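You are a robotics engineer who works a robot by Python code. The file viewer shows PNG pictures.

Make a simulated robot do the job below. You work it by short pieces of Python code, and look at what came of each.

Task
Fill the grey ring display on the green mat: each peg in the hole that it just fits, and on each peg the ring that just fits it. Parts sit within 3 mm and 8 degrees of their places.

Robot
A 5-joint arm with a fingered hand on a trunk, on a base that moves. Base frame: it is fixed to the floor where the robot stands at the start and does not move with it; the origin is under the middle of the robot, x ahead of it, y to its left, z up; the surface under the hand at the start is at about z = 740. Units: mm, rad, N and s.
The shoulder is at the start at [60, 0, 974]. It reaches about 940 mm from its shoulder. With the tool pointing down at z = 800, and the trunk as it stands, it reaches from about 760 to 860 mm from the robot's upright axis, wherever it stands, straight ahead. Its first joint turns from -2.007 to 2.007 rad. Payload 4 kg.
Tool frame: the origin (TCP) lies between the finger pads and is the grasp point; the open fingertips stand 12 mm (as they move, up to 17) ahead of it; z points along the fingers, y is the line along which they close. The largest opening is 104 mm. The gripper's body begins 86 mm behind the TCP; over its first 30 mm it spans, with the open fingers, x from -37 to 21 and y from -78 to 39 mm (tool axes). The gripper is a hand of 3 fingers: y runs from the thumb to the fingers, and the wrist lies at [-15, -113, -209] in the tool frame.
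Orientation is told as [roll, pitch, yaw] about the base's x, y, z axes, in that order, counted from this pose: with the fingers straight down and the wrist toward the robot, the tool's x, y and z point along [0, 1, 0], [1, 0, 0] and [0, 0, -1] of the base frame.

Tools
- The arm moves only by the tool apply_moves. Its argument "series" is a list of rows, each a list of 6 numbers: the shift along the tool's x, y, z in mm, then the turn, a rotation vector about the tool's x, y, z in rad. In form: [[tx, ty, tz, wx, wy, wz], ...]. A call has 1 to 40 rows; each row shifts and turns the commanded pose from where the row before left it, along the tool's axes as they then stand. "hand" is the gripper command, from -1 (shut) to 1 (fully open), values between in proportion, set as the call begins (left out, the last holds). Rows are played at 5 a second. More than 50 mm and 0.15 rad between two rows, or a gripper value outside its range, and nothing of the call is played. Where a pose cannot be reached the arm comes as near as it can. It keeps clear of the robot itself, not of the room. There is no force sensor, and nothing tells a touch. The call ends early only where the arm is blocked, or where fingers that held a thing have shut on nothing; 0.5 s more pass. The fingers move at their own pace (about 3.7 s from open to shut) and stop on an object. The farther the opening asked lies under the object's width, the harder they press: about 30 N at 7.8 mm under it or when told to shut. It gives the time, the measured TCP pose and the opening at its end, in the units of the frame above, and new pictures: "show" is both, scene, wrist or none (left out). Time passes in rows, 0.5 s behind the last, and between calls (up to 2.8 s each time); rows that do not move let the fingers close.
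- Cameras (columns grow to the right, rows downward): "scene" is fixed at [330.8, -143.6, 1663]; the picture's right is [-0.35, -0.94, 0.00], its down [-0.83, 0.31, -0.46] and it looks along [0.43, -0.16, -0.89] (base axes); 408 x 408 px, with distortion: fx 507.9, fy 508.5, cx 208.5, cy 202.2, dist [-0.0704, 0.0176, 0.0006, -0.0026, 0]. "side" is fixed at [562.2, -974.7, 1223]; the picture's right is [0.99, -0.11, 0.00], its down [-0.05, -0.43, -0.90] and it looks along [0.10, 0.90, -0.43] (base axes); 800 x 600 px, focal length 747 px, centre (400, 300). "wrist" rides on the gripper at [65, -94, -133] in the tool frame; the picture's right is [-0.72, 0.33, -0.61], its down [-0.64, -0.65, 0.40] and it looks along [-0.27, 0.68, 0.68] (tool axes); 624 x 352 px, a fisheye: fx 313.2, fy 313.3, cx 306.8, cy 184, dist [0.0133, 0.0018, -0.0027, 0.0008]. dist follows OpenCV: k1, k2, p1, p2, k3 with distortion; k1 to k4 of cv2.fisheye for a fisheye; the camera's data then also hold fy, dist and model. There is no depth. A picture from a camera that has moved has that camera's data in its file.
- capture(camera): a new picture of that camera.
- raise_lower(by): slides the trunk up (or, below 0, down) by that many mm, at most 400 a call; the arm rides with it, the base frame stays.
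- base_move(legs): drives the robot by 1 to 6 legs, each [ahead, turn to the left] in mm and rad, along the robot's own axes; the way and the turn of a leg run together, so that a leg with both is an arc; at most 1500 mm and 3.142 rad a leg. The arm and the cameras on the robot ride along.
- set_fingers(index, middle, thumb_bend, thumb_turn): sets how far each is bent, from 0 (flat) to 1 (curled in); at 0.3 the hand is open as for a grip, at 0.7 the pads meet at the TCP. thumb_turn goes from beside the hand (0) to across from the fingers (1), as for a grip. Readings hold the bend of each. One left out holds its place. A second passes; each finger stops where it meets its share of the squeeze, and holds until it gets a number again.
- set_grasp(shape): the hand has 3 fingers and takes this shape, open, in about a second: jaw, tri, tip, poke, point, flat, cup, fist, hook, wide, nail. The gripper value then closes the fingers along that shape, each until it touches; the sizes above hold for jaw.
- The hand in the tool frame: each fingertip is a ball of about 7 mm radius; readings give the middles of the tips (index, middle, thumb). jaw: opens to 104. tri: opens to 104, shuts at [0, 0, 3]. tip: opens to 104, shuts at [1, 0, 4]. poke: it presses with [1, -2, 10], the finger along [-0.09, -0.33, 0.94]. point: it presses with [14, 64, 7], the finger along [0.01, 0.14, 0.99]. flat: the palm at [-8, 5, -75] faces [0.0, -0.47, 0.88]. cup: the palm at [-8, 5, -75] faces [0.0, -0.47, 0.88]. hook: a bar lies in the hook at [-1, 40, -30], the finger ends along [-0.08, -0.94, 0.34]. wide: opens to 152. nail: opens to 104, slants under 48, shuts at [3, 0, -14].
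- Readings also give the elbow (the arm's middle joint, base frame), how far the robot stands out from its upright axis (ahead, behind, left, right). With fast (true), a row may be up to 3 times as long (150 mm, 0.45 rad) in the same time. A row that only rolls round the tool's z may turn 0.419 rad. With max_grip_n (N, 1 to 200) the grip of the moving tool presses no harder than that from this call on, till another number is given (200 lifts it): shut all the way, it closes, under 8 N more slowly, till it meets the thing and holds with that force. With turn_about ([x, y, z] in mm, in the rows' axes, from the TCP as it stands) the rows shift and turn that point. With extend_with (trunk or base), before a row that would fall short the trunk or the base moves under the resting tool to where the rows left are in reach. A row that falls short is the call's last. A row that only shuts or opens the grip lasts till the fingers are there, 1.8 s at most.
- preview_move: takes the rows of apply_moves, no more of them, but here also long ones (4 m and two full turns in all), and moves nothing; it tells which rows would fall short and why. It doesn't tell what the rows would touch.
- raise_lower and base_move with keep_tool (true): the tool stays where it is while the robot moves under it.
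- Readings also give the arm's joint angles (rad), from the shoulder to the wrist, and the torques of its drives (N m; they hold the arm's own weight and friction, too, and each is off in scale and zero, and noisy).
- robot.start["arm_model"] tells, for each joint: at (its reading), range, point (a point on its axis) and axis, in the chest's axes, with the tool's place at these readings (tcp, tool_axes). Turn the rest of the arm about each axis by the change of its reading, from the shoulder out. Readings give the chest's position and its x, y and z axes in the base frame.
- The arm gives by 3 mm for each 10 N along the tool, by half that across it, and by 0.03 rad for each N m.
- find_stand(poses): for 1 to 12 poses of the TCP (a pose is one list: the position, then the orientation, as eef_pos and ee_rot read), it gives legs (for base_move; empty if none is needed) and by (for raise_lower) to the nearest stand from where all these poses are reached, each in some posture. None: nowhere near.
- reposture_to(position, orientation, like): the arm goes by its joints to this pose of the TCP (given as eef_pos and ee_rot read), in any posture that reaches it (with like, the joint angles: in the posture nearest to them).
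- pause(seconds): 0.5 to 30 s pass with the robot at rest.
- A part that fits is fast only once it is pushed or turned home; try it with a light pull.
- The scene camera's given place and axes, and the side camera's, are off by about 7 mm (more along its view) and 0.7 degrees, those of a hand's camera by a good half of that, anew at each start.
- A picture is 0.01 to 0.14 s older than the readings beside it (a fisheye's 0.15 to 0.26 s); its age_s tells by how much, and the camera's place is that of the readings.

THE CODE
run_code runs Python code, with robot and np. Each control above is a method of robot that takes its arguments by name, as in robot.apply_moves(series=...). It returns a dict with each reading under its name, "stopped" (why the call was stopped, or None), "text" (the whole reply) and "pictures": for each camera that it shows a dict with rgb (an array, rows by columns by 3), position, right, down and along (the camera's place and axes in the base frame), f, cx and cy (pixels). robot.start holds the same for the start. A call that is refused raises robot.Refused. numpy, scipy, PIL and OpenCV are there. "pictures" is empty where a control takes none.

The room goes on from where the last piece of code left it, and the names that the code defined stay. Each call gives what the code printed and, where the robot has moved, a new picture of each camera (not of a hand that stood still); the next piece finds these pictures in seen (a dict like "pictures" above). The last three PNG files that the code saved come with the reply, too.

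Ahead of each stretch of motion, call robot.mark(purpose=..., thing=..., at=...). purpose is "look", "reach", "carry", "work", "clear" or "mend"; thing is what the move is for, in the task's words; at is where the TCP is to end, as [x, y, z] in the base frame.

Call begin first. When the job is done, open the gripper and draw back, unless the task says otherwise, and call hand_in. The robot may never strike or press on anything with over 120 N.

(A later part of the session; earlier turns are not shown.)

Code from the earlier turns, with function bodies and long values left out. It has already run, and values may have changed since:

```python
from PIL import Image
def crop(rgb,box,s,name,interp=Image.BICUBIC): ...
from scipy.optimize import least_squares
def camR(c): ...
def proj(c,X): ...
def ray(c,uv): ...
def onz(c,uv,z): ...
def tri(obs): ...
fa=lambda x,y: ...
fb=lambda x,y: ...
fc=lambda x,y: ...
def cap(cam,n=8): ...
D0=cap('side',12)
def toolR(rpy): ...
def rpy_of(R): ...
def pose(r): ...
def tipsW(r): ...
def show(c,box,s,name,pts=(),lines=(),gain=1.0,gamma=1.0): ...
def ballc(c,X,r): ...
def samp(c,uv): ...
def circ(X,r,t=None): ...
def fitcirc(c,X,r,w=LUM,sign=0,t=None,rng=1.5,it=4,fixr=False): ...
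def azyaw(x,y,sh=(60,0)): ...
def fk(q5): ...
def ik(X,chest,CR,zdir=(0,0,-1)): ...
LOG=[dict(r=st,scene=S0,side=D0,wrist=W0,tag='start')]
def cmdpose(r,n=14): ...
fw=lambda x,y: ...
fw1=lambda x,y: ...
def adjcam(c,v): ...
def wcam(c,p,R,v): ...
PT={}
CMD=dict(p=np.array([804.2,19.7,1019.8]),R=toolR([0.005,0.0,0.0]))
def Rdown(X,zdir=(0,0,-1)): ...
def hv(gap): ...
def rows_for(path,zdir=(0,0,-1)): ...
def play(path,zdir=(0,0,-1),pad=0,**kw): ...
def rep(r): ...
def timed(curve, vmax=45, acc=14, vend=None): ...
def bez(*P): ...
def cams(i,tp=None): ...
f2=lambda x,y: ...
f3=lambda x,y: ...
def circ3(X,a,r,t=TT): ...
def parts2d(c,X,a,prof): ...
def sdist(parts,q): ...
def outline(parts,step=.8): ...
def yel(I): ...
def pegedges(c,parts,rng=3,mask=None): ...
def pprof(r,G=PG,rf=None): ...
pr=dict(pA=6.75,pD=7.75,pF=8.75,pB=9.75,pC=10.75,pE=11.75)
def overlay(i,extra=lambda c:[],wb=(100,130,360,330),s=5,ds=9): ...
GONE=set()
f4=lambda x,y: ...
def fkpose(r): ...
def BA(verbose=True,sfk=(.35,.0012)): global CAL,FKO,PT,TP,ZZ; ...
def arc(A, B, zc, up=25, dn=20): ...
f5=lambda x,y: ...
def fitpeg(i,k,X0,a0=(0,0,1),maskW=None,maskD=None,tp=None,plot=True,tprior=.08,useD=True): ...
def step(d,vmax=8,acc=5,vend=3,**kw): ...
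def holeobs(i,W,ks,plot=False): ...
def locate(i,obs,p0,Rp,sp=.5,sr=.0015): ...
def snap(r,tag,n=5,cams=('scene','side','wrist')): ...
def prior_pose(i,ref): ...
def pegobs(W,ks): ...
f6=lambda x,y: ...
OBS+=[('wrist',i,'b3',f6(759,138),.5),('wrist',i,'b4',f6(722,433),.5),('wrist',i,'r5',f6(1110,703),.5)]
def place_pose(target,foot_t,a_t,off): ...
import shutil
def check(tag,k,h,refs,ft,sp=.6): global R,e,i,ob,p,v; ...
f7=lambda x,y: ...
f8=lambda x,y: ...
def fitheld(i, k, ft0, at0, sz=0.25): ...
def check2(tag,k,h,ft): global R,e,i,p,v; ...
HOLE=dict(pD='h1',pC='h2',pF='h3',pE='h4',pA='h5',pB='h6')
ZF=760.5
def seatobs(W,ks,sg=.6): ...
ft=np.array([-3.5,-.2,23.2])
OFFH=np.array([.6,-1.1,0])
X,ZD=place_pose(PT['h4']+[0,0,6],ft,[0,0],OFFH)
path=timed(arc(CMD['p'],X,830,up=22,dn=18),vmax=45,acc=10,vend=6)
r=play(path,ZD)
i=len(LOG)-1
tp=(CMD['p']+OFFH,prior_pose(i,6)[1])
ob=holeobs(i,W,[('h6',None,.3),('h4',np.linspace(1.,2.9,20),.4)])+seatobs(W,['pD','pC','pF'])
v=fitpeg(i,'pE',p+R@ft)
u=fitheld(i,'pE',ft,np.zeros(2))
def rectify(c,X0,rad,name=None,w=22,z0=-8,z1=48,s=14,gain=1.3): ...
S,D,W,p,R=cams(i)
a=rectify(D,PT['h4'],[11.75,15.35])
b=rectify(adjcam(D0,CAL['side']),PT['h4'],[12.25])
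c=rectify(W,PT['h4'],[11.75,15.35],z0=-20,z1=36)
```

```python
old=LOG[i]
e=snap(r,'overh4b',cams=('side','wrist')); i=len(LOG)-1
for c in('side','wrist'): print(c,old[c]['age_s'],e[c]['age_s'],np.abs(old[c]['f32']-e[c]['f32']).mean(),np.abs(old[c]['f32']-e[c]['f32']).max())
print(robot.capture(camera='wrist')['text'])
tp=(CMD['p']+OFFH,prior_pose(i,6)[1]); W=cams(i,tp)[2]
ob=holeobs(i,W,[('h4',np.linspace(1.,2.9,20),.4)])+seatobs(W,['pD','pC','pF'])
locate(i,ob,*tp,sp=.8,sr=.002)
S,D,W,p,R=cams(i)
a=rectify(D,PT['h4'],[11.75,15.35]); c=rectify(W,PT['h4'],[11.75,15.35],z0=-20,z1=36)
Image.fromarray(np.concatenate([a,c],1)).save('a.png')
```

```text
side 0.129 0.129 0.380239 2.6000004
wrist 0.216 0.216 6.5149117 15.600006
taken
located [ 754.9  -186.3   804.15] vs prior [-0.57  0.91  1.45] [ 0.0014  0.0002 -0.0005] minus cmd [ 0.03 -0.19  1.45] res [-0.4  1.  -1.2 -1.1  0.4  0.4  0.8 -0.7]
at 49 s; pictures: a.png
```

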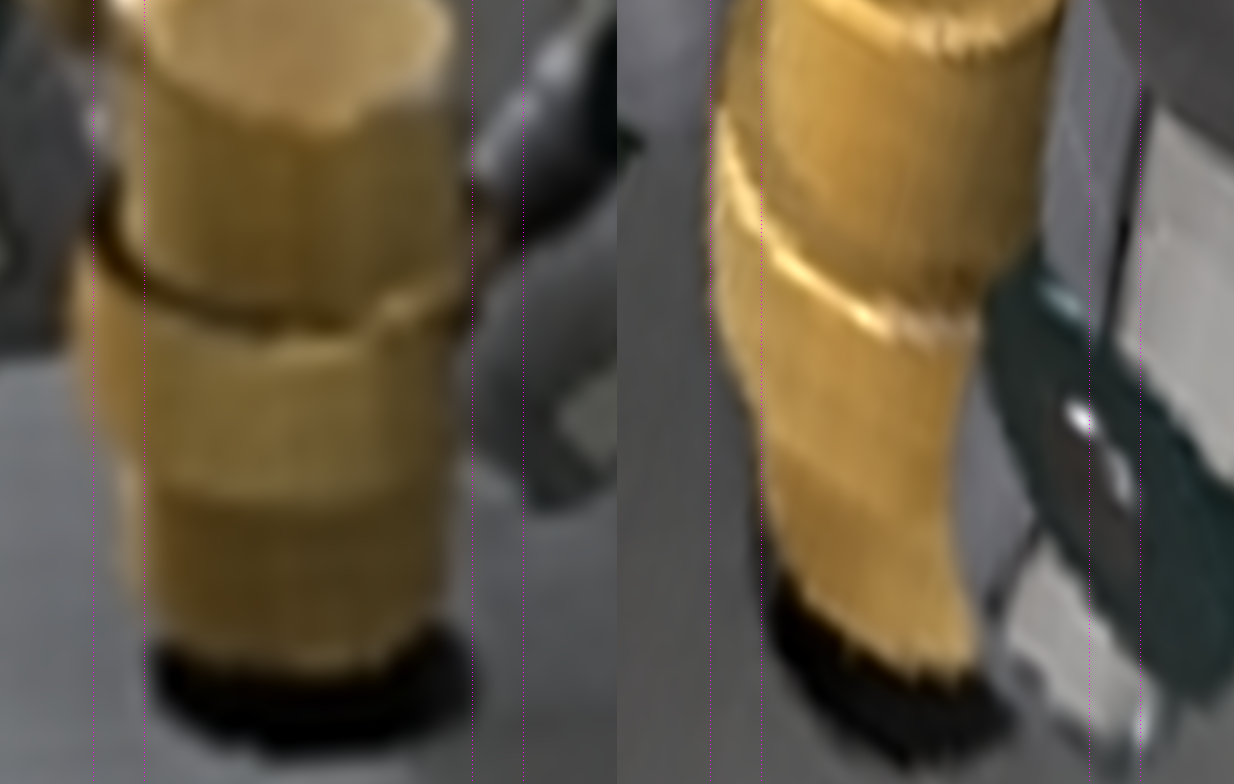

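```python
r=robot.pause(seconds=0.5); rep(r)
e=snap(r,'overh4c',cams=('side','wrist')); i=len(LOG)-1
tp=(CMD['p']+OFFH,prior_pose(i,6)[1]); W=cams(i,tp)[2]
ob=holeobs(i,W,[('h4',np.linspace(1.,2.9,20),.4)])+seatobs(W,['pD','pC','pF'])
locate(i,ob,*tp,sp=.8,sr=.002)
p,R=TP[i]; v=fitpeg(i,'pE',p+R@ft); print('hole-foot',(PT['h4']-v[:3]).round(2))
u=fitheld(i,'pE',ft,np.zeros(2)); print('hole-foot',(PT['h4']-p-R@u[:3]).round(2))
def both(i,X0,rads,name='b.png',z=(-8,48),zw=(-20,36)):
    S,D,W,p,R=cams(i)
    Image.fromarray(np.concatenate([rectify(D,X0,rads,z0=z[0],z1=z[1]),rectify(W,X0,rads,z0=zw[0],z1=zw[1])],1)).save(name)
both(i,PT['h4'],[11.75,15.35])
```

```text
t 49.1 stopped None cmd [ 754.9 -186.1  802.7] [ 0.     0.    -0.338] 
 meas [754.6, -185.9, 802.5] [0.0, 0.002, -0.34] fk [ 755.3 -185.5  802.5] [-0.     0.001 -0.337] chest [121.2, 0.0, 972.8] 
 gap 23.2 [[6.6, 18.0, 4.9], [-10.5, 18.8, 4.9], [0.3, -20.0, 2.7]] 
 q [0.337, 0.572, 1.792, 0.133, 0.0] tq [-0.03, -13.81, 0.91, -5.17, 0.06, -1.04, 0.1]
located [ 755.19 -186.65  802.5 ] vs prior [-0.28  0.56 -0.2 ] [ 0.0013  0.0001 -0.0004] minus cmd [ 0.32 -0.54 -0.2 ] res [-1.4  0.6 -0.8 -0.5  1.1  0.5  0.8 -0.6]
pE foot [ 753.61 -189.66  779.53] tilt [-0.003 -0.034] sd [0.182 0.162 0.169 0.008 0.01 ] n [137, 94] rms 0.49 
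 in tool: foot [-3.4  -0.6  22.97] collar [-4.01 -0.36  3.67]
hole-foot [ 0.51 -0.77 -6.02]
held: foot in tool [-3.48 -0.63 23.17] lean [-0.032  0.02 ]
hole-foot [ 0.56 -0.71 -5.83]
at 49 s; pictures: scene, wrist, side, a.png, b.png
```

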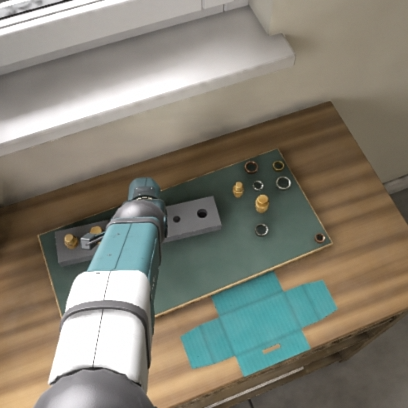

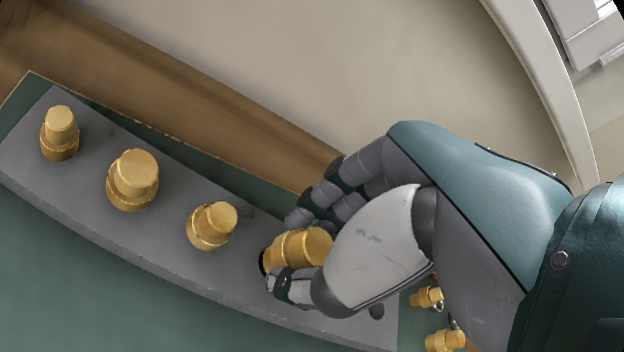

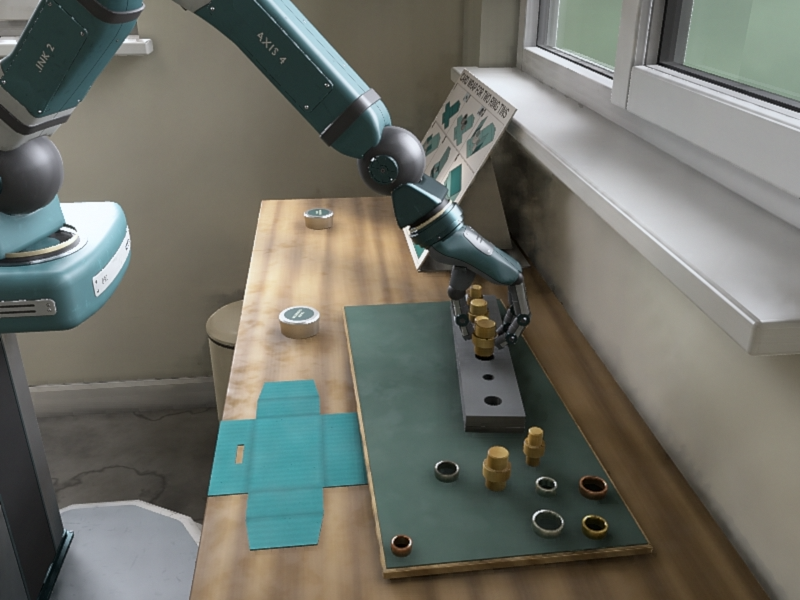

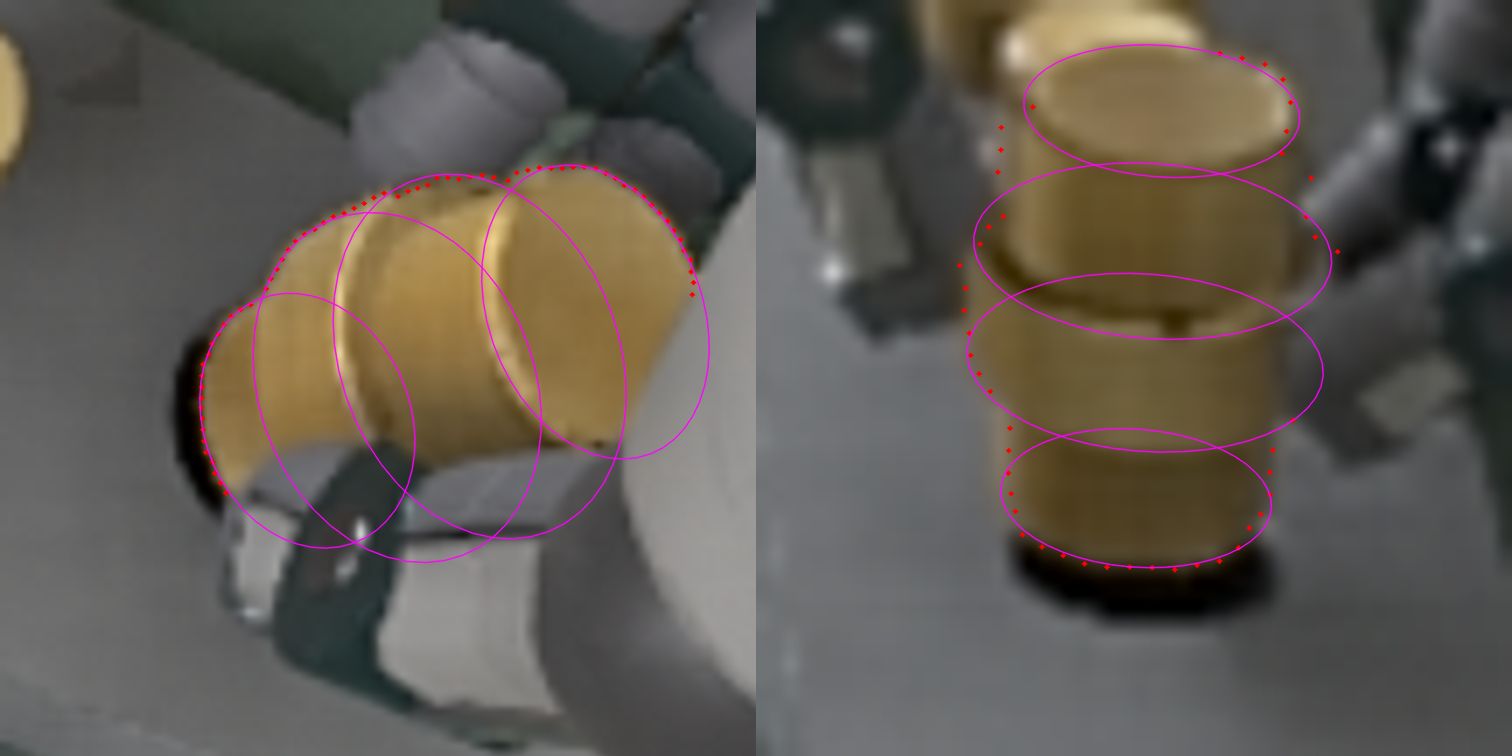

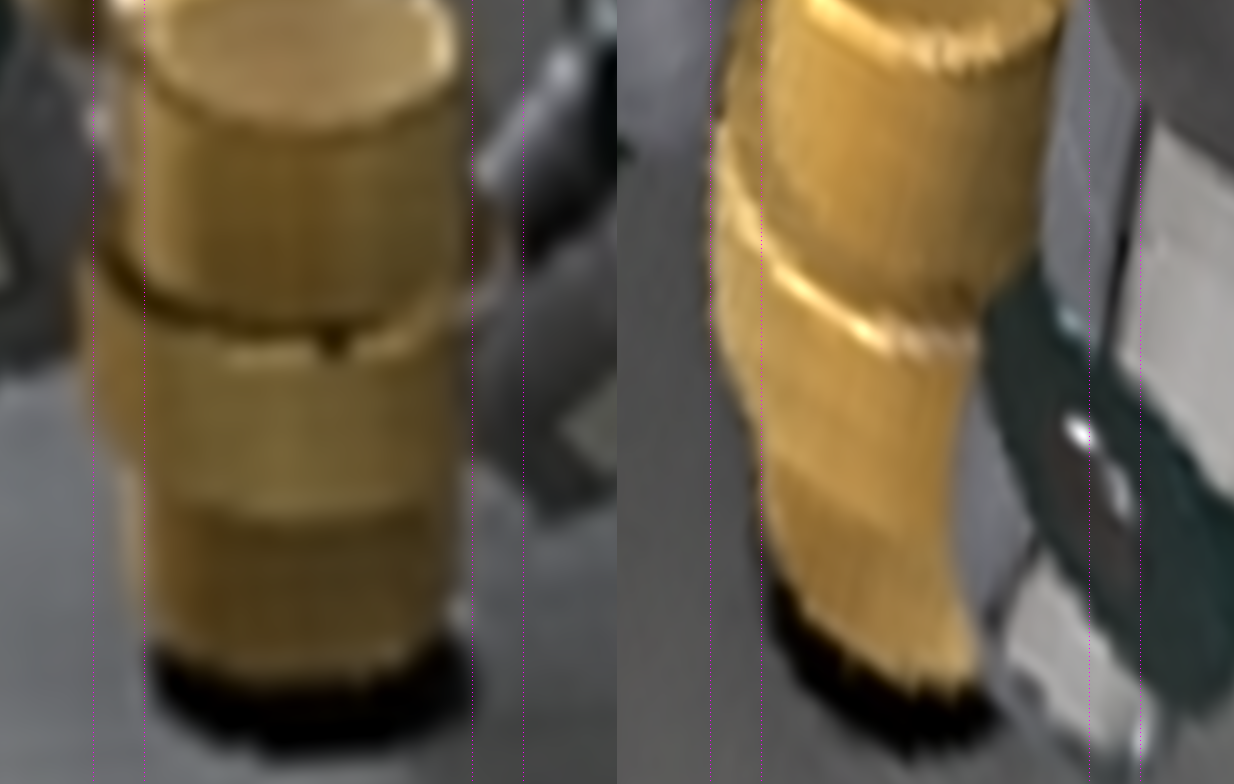

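```python
ft=u[:3]
r=step([.75,-.85,-9.3],vmax=3.5,acc=3,vend=3,zdir=ZD,pad=1)
check2('enterh4','pE','h4',ft); fitheld(i,'pE',ft,u[3:])
```

```text
t 50.2 stopped None cmd [ 755.6 -187.   793.4] [ 0.     0.    -0.339] 
 meas [756.4, -188.0, 792.3] [-0.002, 0.002, -0.34] fk [ 755.8 -187.   792.5] [-0.001  0.001 -0.337] chest [121.2, 0.0, 972.8] 
 gap 23.3 [[6.6, 18.0, 4.9], [-10.5, 18.8, 4.9], [0.3, -20.0, 2.7]] 
 q [0.339, 0.593, 1.791, 0.113, -0.002] tq [-0.43, -13.79, 0.9, -4.84, 0.07, -1.19, 0.03]
pE foot [ 754.85 -191.17  770.33] tilt [-0.02  -0.007] sd [0.236 0.198 0.271 0.008 0.009] n [134, 52] rms 0.53 
 in tool: foot [-3.86  0.08 22.87] collar [-4.09 -0.15  3.57]
hole-foot [-0.73  0.73  3.18]
held: foot in tool [-3.9   0.3  23.16] lean [-0.017 -0.01 ]
at 50 s; pictures: scene, wrist, side, a.png
```

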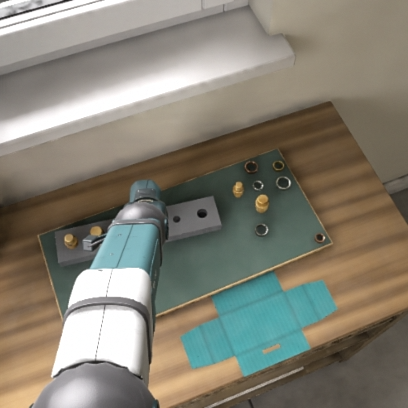

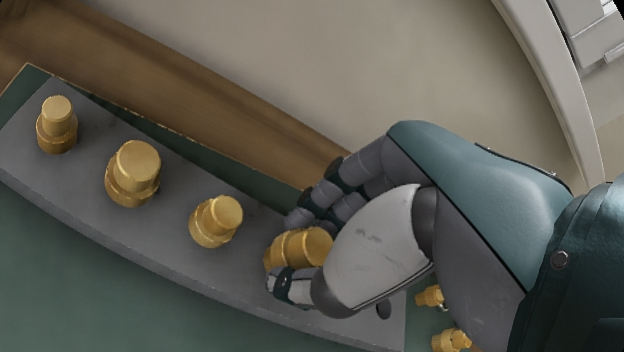

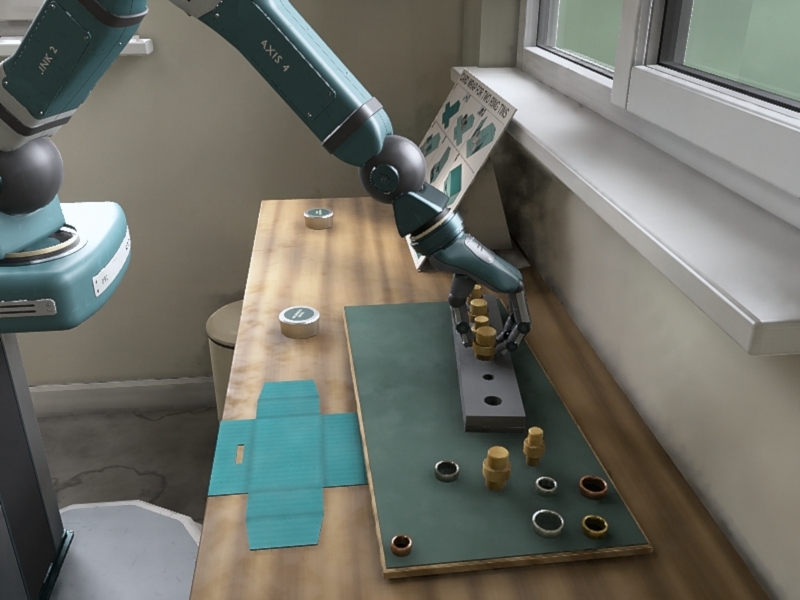

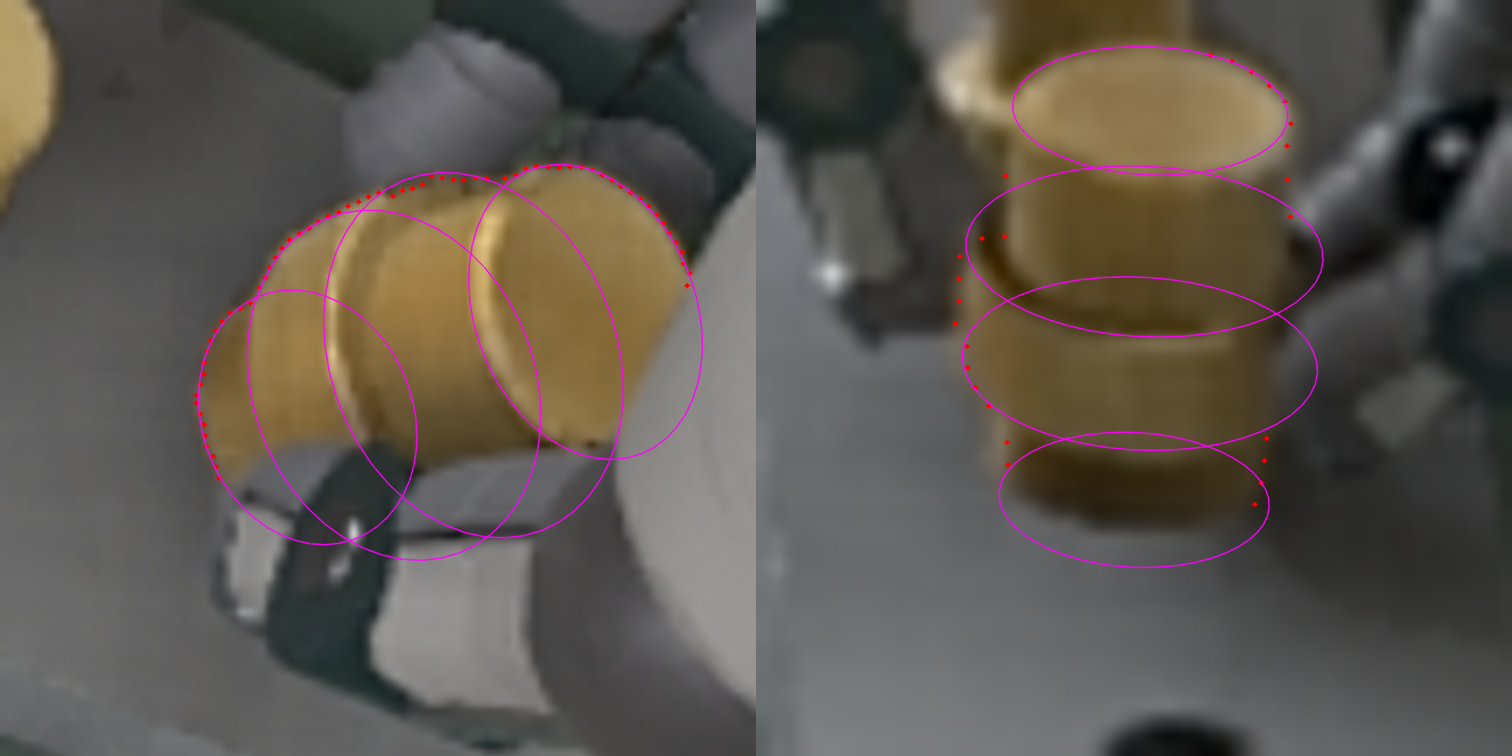

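```python
tp=TP[i]; W=cams(i,tp)[2]
ob=seatobs(W,['pD','pC','pF']); locate(i,ob,*tp,sp=.8,sr=.002)
S,D,W,p,R=cams(i)
a=show(W,(245,215,335,305),8,None,gamma=.8); b=show(W,(245,215,335,305),8,None,lines=[proj(W,circ(PT['h4'],12.2))],gamma=.8)
Image.fromarray(np.concatenate([a,b],1)).save('a.png'); both(i,PT['h4'],[11.75,15.35])
```

```text
located [ 756.17 -187.77  794.01] vs prior [ 0.22 -0.27  0.8 ] [ 0.0002 -0.      0.0006] minus cmd [ 0.55 -0.82  0.6 ] res [-0.8 -0.2  0.5  0.7  0.5 -0.8]
at 50 s; pictures: a.png, b.png
```

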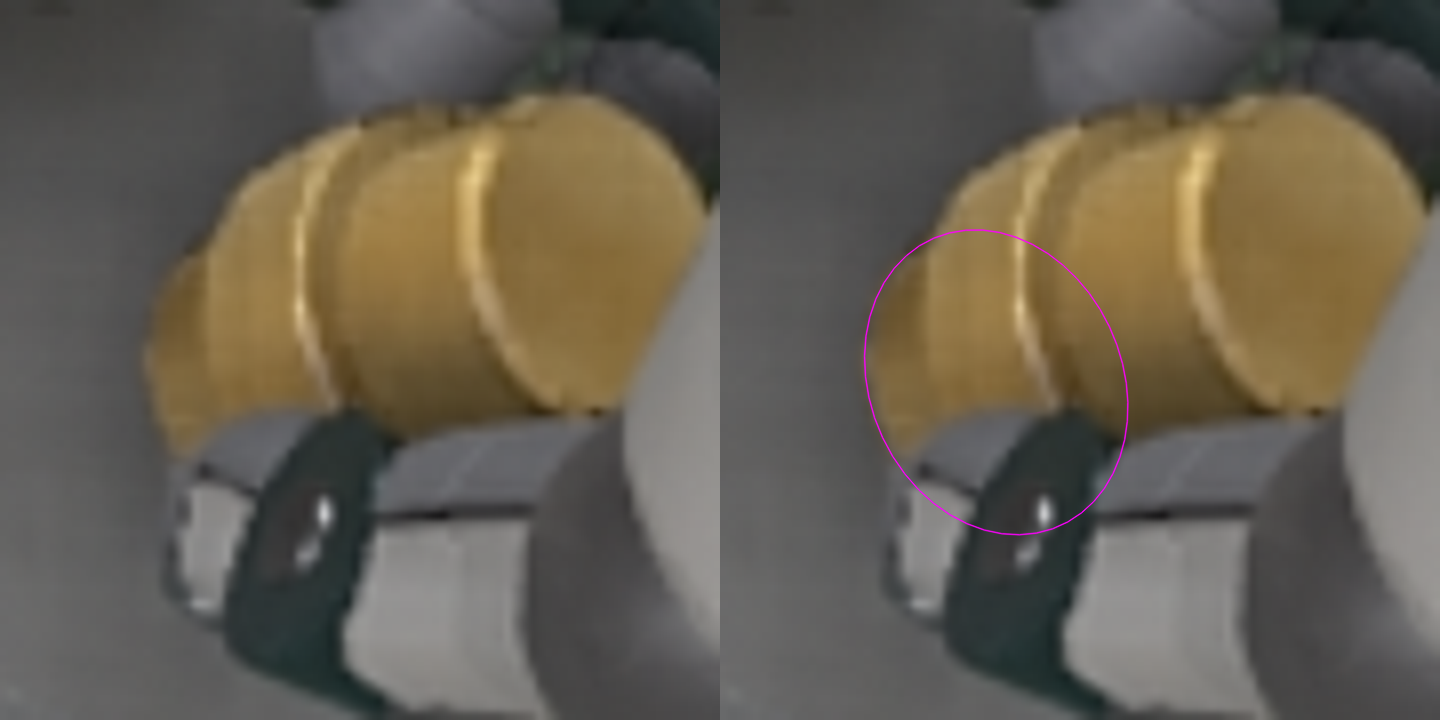

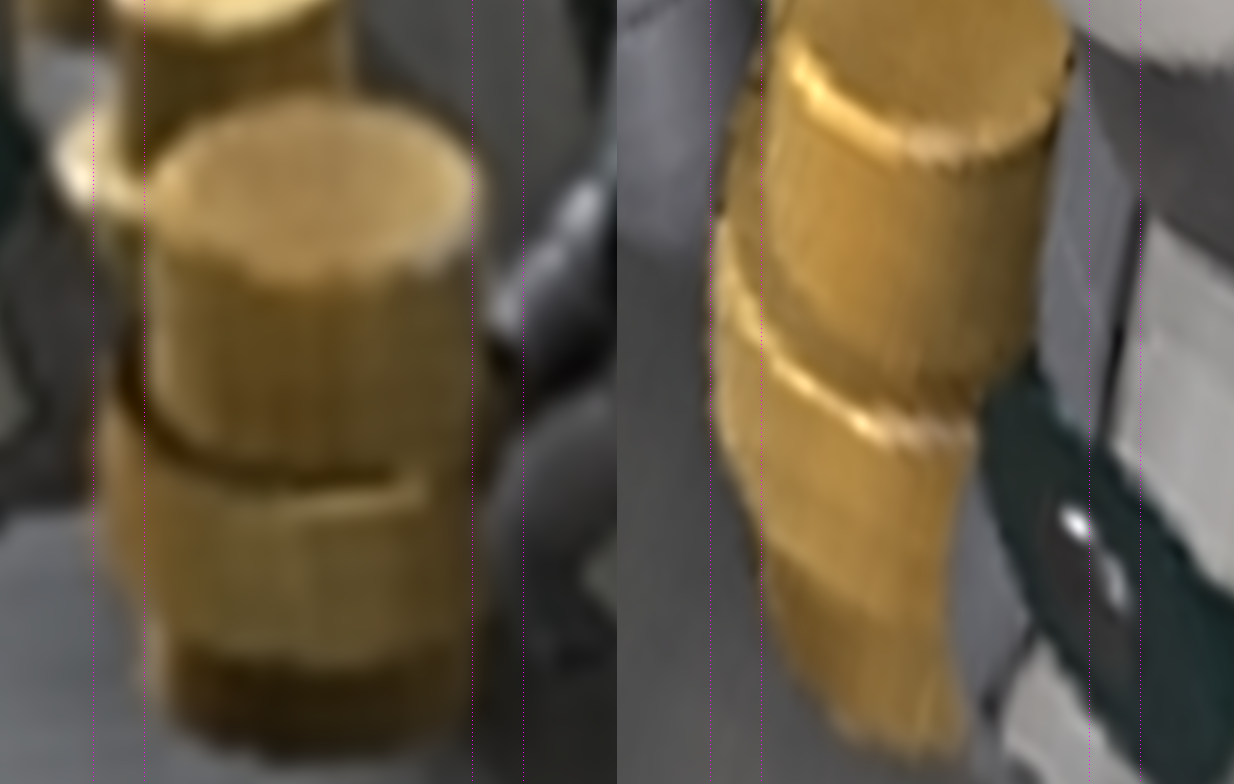

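```python
r=step([-.2,.3,-5.5],vmax=3.5,acc=3,vend=3,zdir=ZD)
robot.mark(purpose='clear',thing='23 mm peg',at=[float(CMD['p'][0]),float(CMD['p'][1]),825])
r=robot.apply_moves(series=[[0.]*6],hand=hv(40)); rep(r)
check2('relh4','pE','h4',ft+[0,0,4])
```

```text
t 51.3 stopped None cmd [ 755.4 -186.7  787.9] [ 0.     0.    -0.339] 
 meas [754.8, -187.8, 786.8] [-0.002, 0.0, -0.34] fk [ 756.  -185.8  786.4] [-0.001  0.    -0.335] chest [121.2, 0.0, 972.8] 
 gap 22.6 [[6.6, 18.0, 4.9], [-10.5, 18.8, 4.9], [0.3, -20.0, 2.7]] 
 q [0.337, 0.604, 1.794, 0.098, -0.002] tq [-0.36, -13.71, 0.62, -5.06, 0.06, -1.03, 0.1]
t 52.4 stopped None cmd [ 755.4 -186.7  787.9] [ 0.     0.    -0.339] 
 meas [754.7, -187.8, 786.8] [0.0, 0.002, -0.34] fk [ 756.  -185.8  786.4] [-0.001  0.    -0.335] chest [121.2, 0.0, 972.8] 
 gap 39.8 [[5.5, 27.0, 3.5], [-10.8, 28.1, 4.7], [0.5, -27.9, 3.9]] 
 q [0.337, 0.604, 1.794, 0.098, -0.002] tq [-0.37, -14.17, 0.7, -4.96, 0.1, -1.11, 0.06]
pE foot [ 754.7  -190.77  762.3 ] tilt [-0.  0.] sd [0.437 0.463 0.346 0.019 0.023] n [124, 55] rms 0.53 
 in tool: foot [-3.57 -0.22 26.2 ] collar [-3.55 -0.15  6.9 ]
hole-foot [-0.58  0.34 11.21]
at 52 s; pictures: scene, wrist, side, a.png
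```

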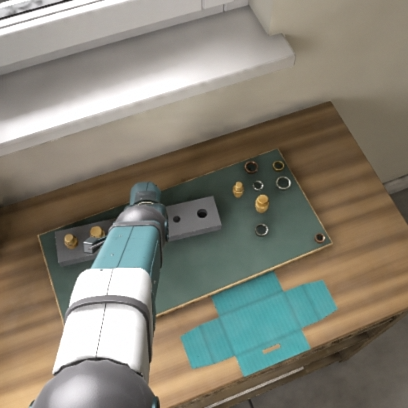

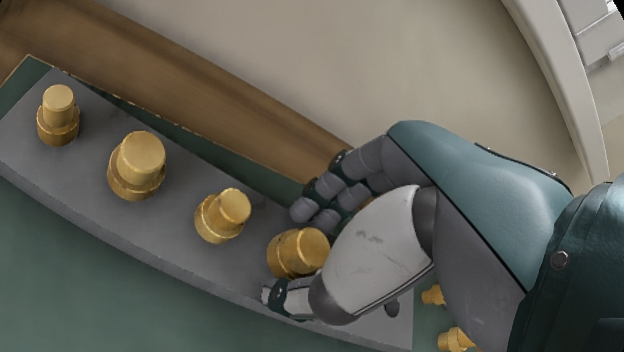

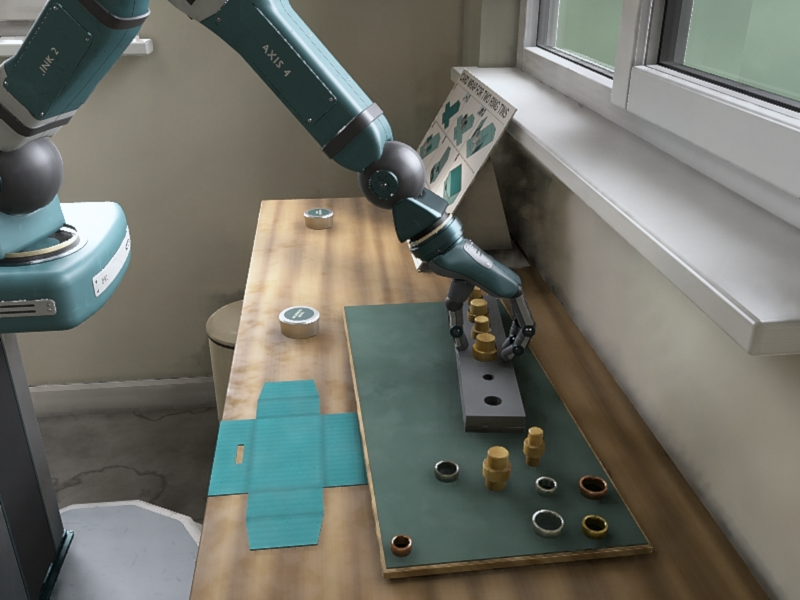

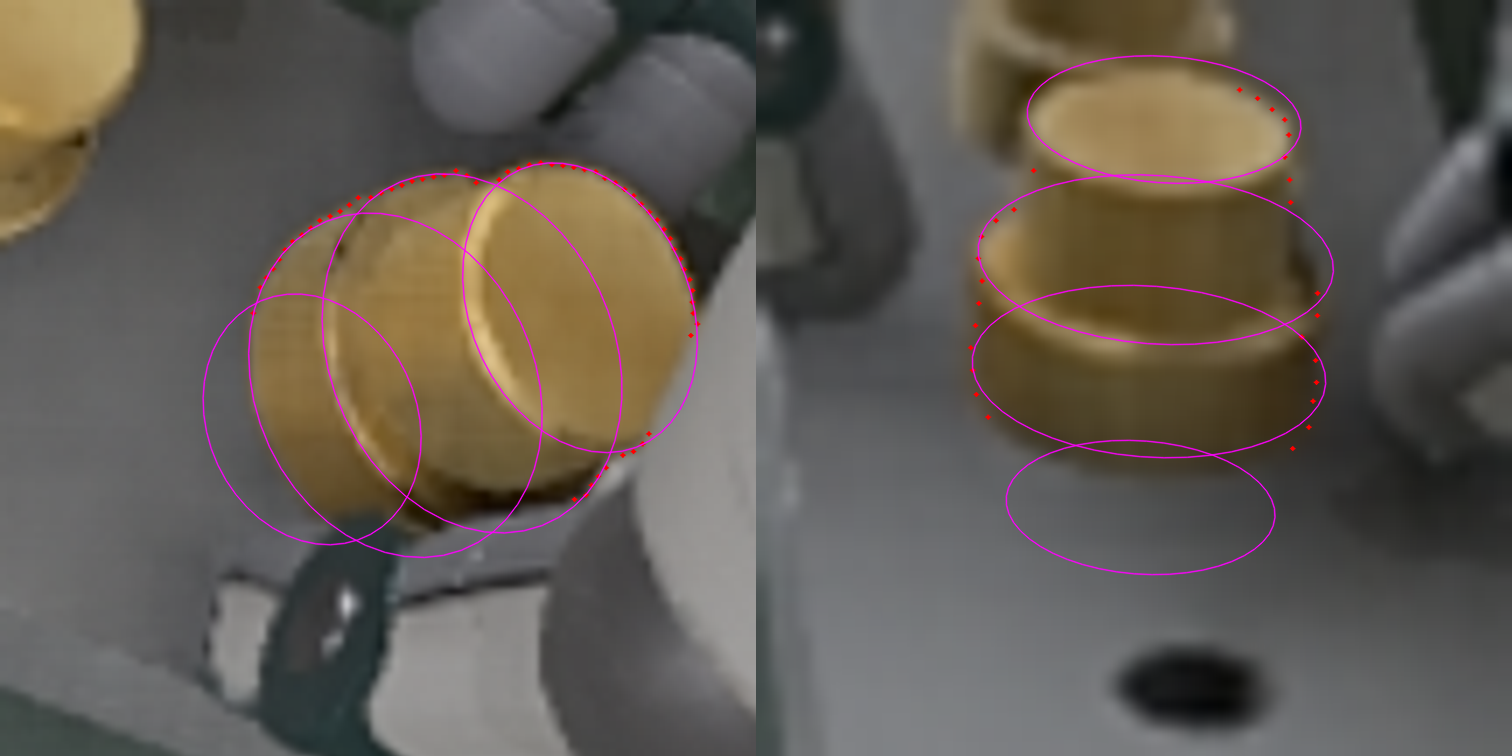

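```python
GO=np.array([-3.3,-1.,0]); OFFP=np.array([.8,-.2,-1.])
X=np.r_[PT['pA'][:2],777.]; X=X-Rdown(X)@GO-OFFP
robot.mark(purpose='reach',thing='13 mm peg',at=[float(a) for a in X])
path=timed(arc(CMD['p'],X,828,up=12,dn=18),vmax=46,acc=11,vend=6); print(len(path))
r=play(path,hand=hv(36),pad=1)
e=snap(r,'atA'); i=len(LOG)-1
TP[i]=(CMD['p']+OFFP,CMD['R']); W=cams(i)[2]
ob=holeobs(i,W,[('h5',None,.3),('h6',None,.3)])+pegobs(W,['pA'])
locate(i,ob,*TP[i],sp=.8,sr=.002)
p,R=TP[i]; Xp=onz(cams(i)[2],ob[-1][1],ZZ['peg'])[0]; print(Xp,PT['pA'],'collar in tool',R.T@(Xp-[0,0,19.2]-p))
overlay(i,wb=(0,130,380,352),s=4,ds=7)
```

```text
12
t 55.3 stopped None cmd [ 766.5 -372.1  778. ] [ 0.     0.    -0.587] 
 meas [766.1, -371.9, 776.7] [0.0, 0.002, -0.587] fk [ 767.4 -370.6  776.2] [ 0.001  0.003 -0.587] chest [121.2, 0.0, 972.8] 
 gap 36.3 [[5.3, 24.6, 3.9], [-11.3, 25.4, 3.9], [0.1, -25.7, 2.9]] 
 q [0.585, 0.838, 1.389, 0.272, 0.002] tq [-0.3, -16.56, 1.26, -5.56, 0.1, -1.14, 0.09]
located [ 766.81 -372.02  777.23] vs prior [-0.46  0.32  0.23] [ 0.0009 -0.0002 -0.0017] minus cmd [ 0.34  0.12 -0.77] res [-0.6 -0.1  0.6 -0.6 -0.1  1.2]
[ 764.84379736 -374.57886498  790.75036855] [ 764.60397221 -374.51861029  790.75036855] collar in tool [-3.22783558 -0.21416928  5.68128167]
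at 55 s; pictures: scene, wrist, side, a.png, b.png
```

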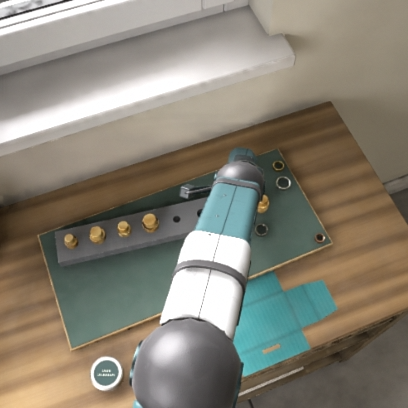

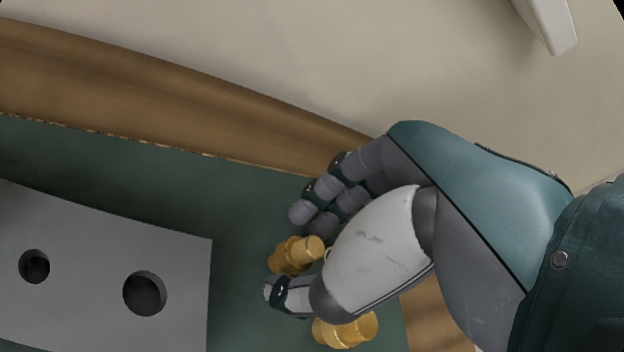

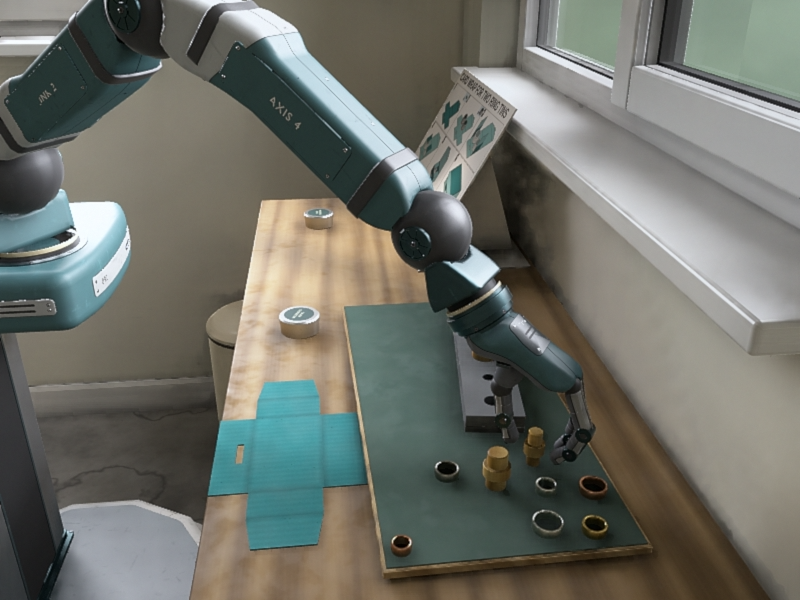

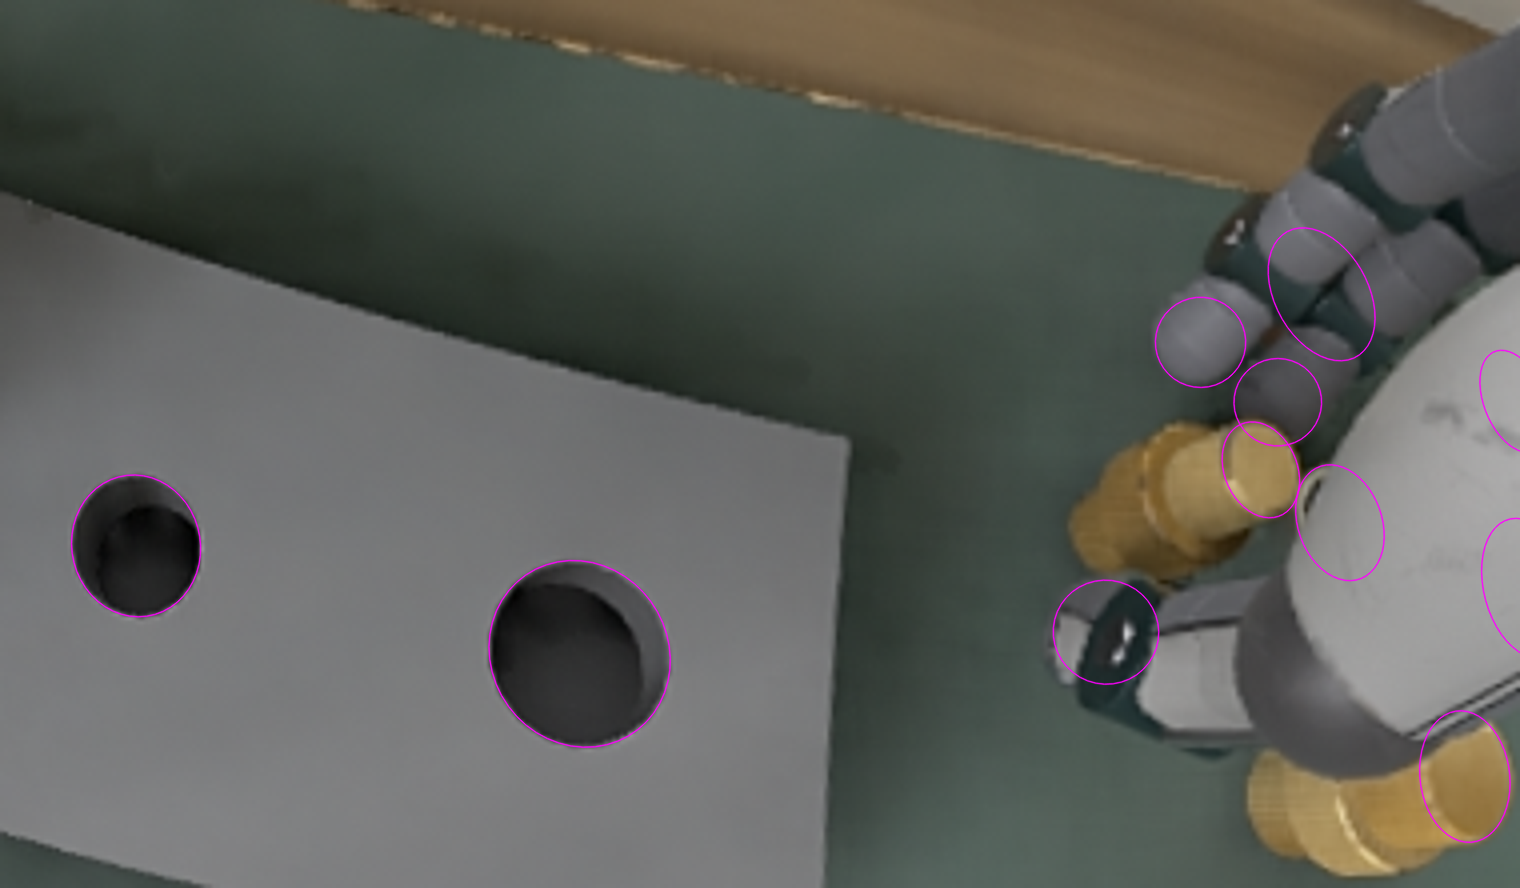

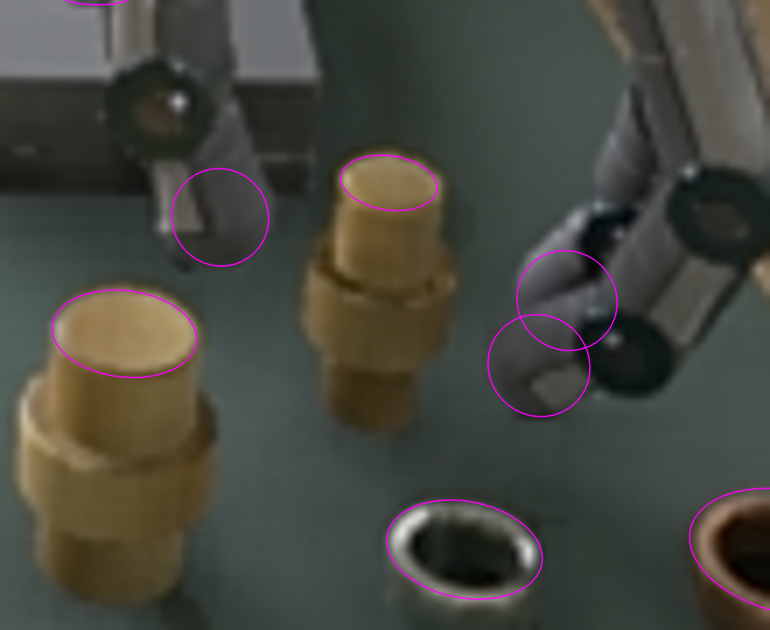

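```python
for k,uv,s in ob: OBS.append(('wrist',i,k,uv,s))
OBS.append(('wrist',i,'b3',np.array([851/4,130+438/4]),.5))
r=robot.apply_moves(series=[[0.]*6],hand=-1,max_grip_n=6); rep(r)
e=snap(r,'gripA',cams=('side','wrist')); i=len(LOG)-1
TP[i]=prior_pose(i,i-1); W=cams(i)[2]
ob=holeobs(i,W,[('h5',None,.3),('h6',None,.3)]); locate(i,ob,*TP[i],sp=.6,sr=.002)
v=fitpeg(i,'pA',np.r_[PT['pA'][:2],753.3])
```

```text
t 57.0 stopped None cmd [ 766.5 -372.1  778. ] [ 0.     0.    -0.587] 
 meas [766.1, -371.9, 776.7] [0.0, 0.002, -0.587] fk [ 767.4 -370.6  776.2] [ 0.001  0.003 -0.587] chest [121.2, -0.1, 972.8] 
 gap 13.4 [[5.7, 11.1, 4.6], [-11.1, 13.6, 3.3], [0.3, -16.1, 3.5]] 
 q [0.585, 0.838, 1.389, 0.272, 0.002] tq [-0.27, -16.5, 0.87, -5.64, 0.05, -1.07, 0.15]
located [ 766.74 -371.64  777.11] vs prior [-0.07  0.38 -0.13] [-0.0002 -0.      0.0002] minus cmd [ 0.27  0.5  -0.89] res [ 0.   0.2 -0.2 -0.2]
pA foot [ 763.54 -374.19  753.63] tilt [-0.023 -0.041] sd [0.16  0.203 0.123 0.007 0.009] n [95, 96] rms 0.45 
 in tool: foot [-3.91 -1.24 23.47] collar [-4.81 -1.18  4.17]
at 57 s; pictures: scene, wrist, side, a.png
```

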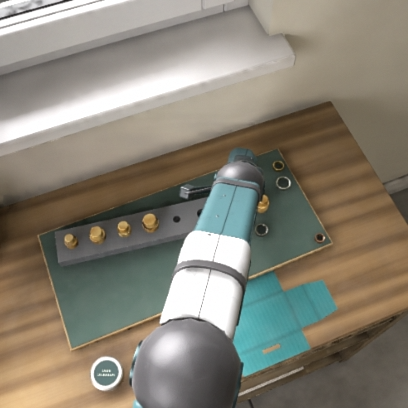

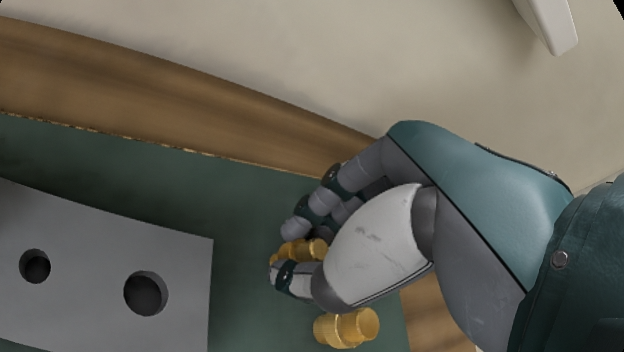

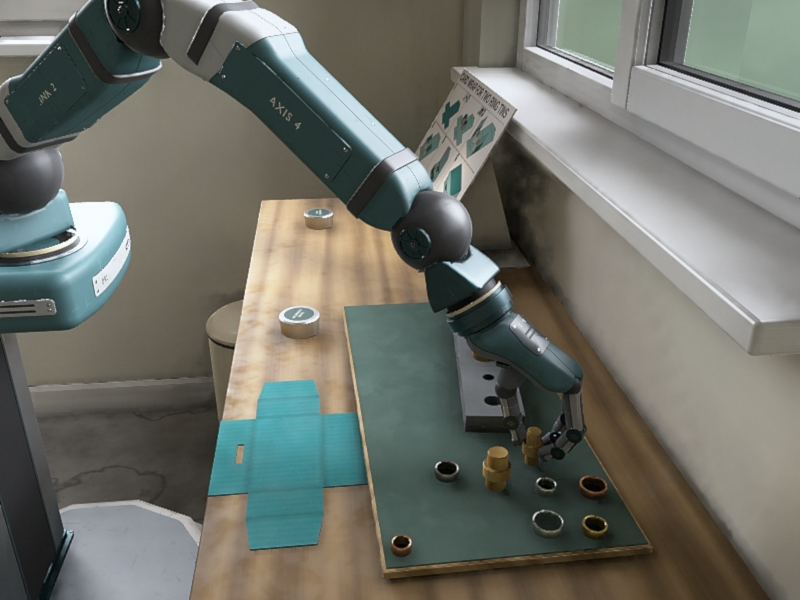

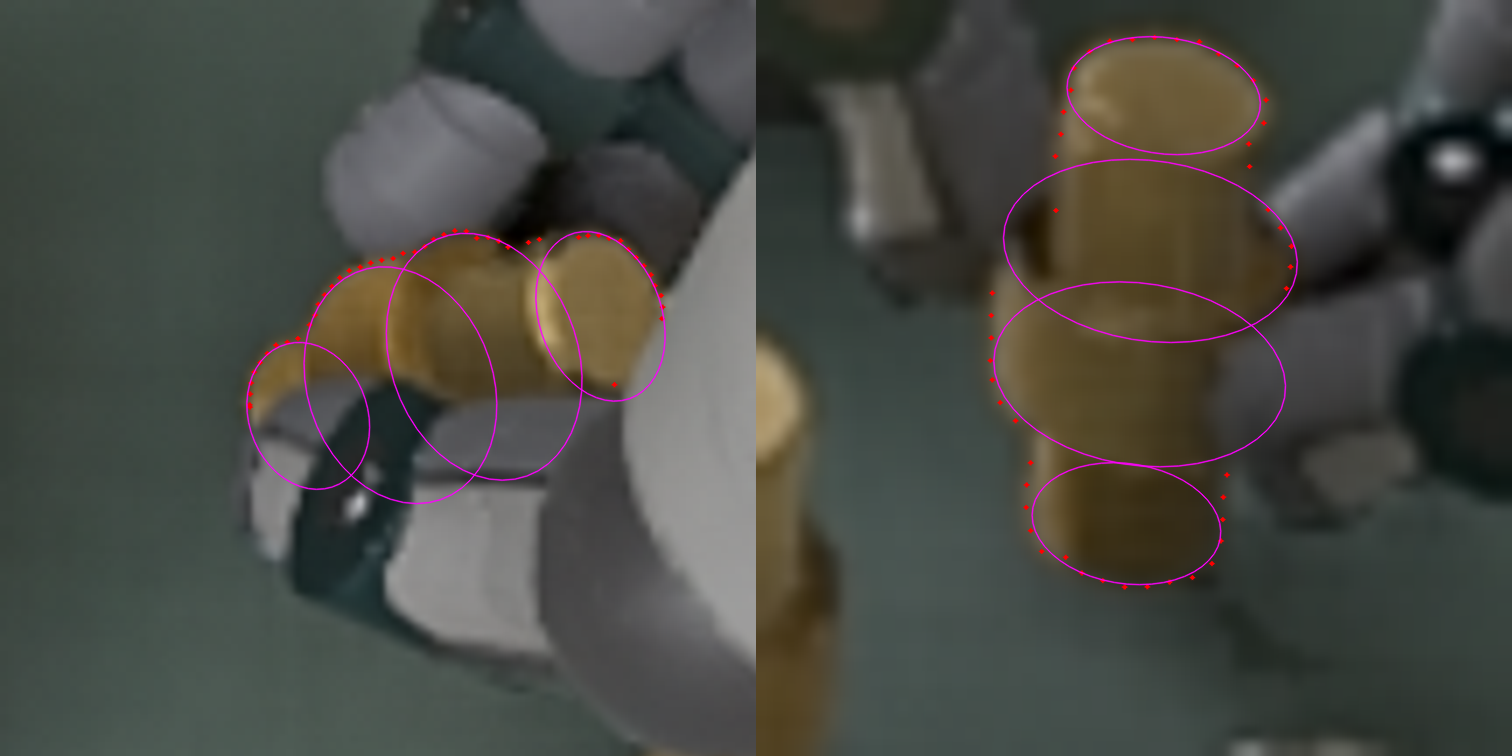

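```python
ft=np.array([-3.9,-1.3,23.45]); at=np.array([-.035,0]); OFFH=np.array([.4,-.6,-.3])
X,ZD=place_pose(PT['h5']+[0,0,6],ft,at,OFFH)
robot.mark(purpose='carry',thing='13 mm peg',at=[float(X[0]),float(X[1]),787])
path=timed(arc(CMD['p'],X,820,up=20,dn=12),vmax=40,acc=10,vend=6); print(len(path))
r=play(path,ZD,pad=2); GONE.add('pA')
e=snap(r,'overh5'); i=len(LOG)-1
tp=(CMD['p']+OFFH,CMD['R']); W=cams(i,tp)[2]
ob=holeobs(i,W,[('h5',np.linspace(.9,2.1,16),.5)])+seatobs(W,['pC','pF','pE'])
locate(i,ob,*tp,sp=.8,sr=.002)
p,R=TP[i]; v=fitpeg(i,'pA',p+R@ft); print('hole-foot',(PT['h5']-v[:3]).round(2))
u=fitheld(i,'pA',ft,at); print('hole-foot',(PT['h5']-p-R@u[:3]).round(2))
both(i,PT['h5'],[6.75,10.35])
```

```text
10
t 59.7 stopped None cmd [ 750.5 -235.3  803.1] [-0.035  0.002 -0.366] 
 meas [751.3, -235.9, 802.6] [-0.035, 0.003, -0.366] fk [ 750.4 -233.6  802. ] [-0.035  0.006 -0.364] chest [121.2, 0.0, 972.8] 
 gap 11.3 [[6.0, 9.6, 4.7], [-10.6, 12.9, 4.7], [0.0, -15.9, 2.7]] 
 q [0.41, 0.602, 1.737, 0.162, -0.058] tq [-0.39, -13.77, 1.05, -5.21, 0.09, -1.12, 0.05]
located [ 750.77 -235.59  802.71] vs prior [-0.17  0.27 -0.09] [ 0.0007  0.     -0.0004] minus cmd [ 0.23 -0.33 -0.39] res [-0.7  0.2 -0.4 -0.   0.7 -0.7  0.2  0.6]
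pA foot [ 747.75 -239.01  778.89] tilt [-0.017 -0.043] sd [0.192 0.19  0.2   0.008 0.01 ] n [98, 77] rms 0.46 
 in tool: foot [-3.46 -1.55 23.96] collar [-5.02 -1.61  4.7 ]
hole-foot [ 0.25 -0.77 -5.38]
held: foot in tool [-3.27 -1.85 23.43] lean [-0.078 -0.008]
hole-foot [ 0.46 -1.07 -5.91]
at 60 s; pictures: scene, wrist, side, a.png, b.png
```

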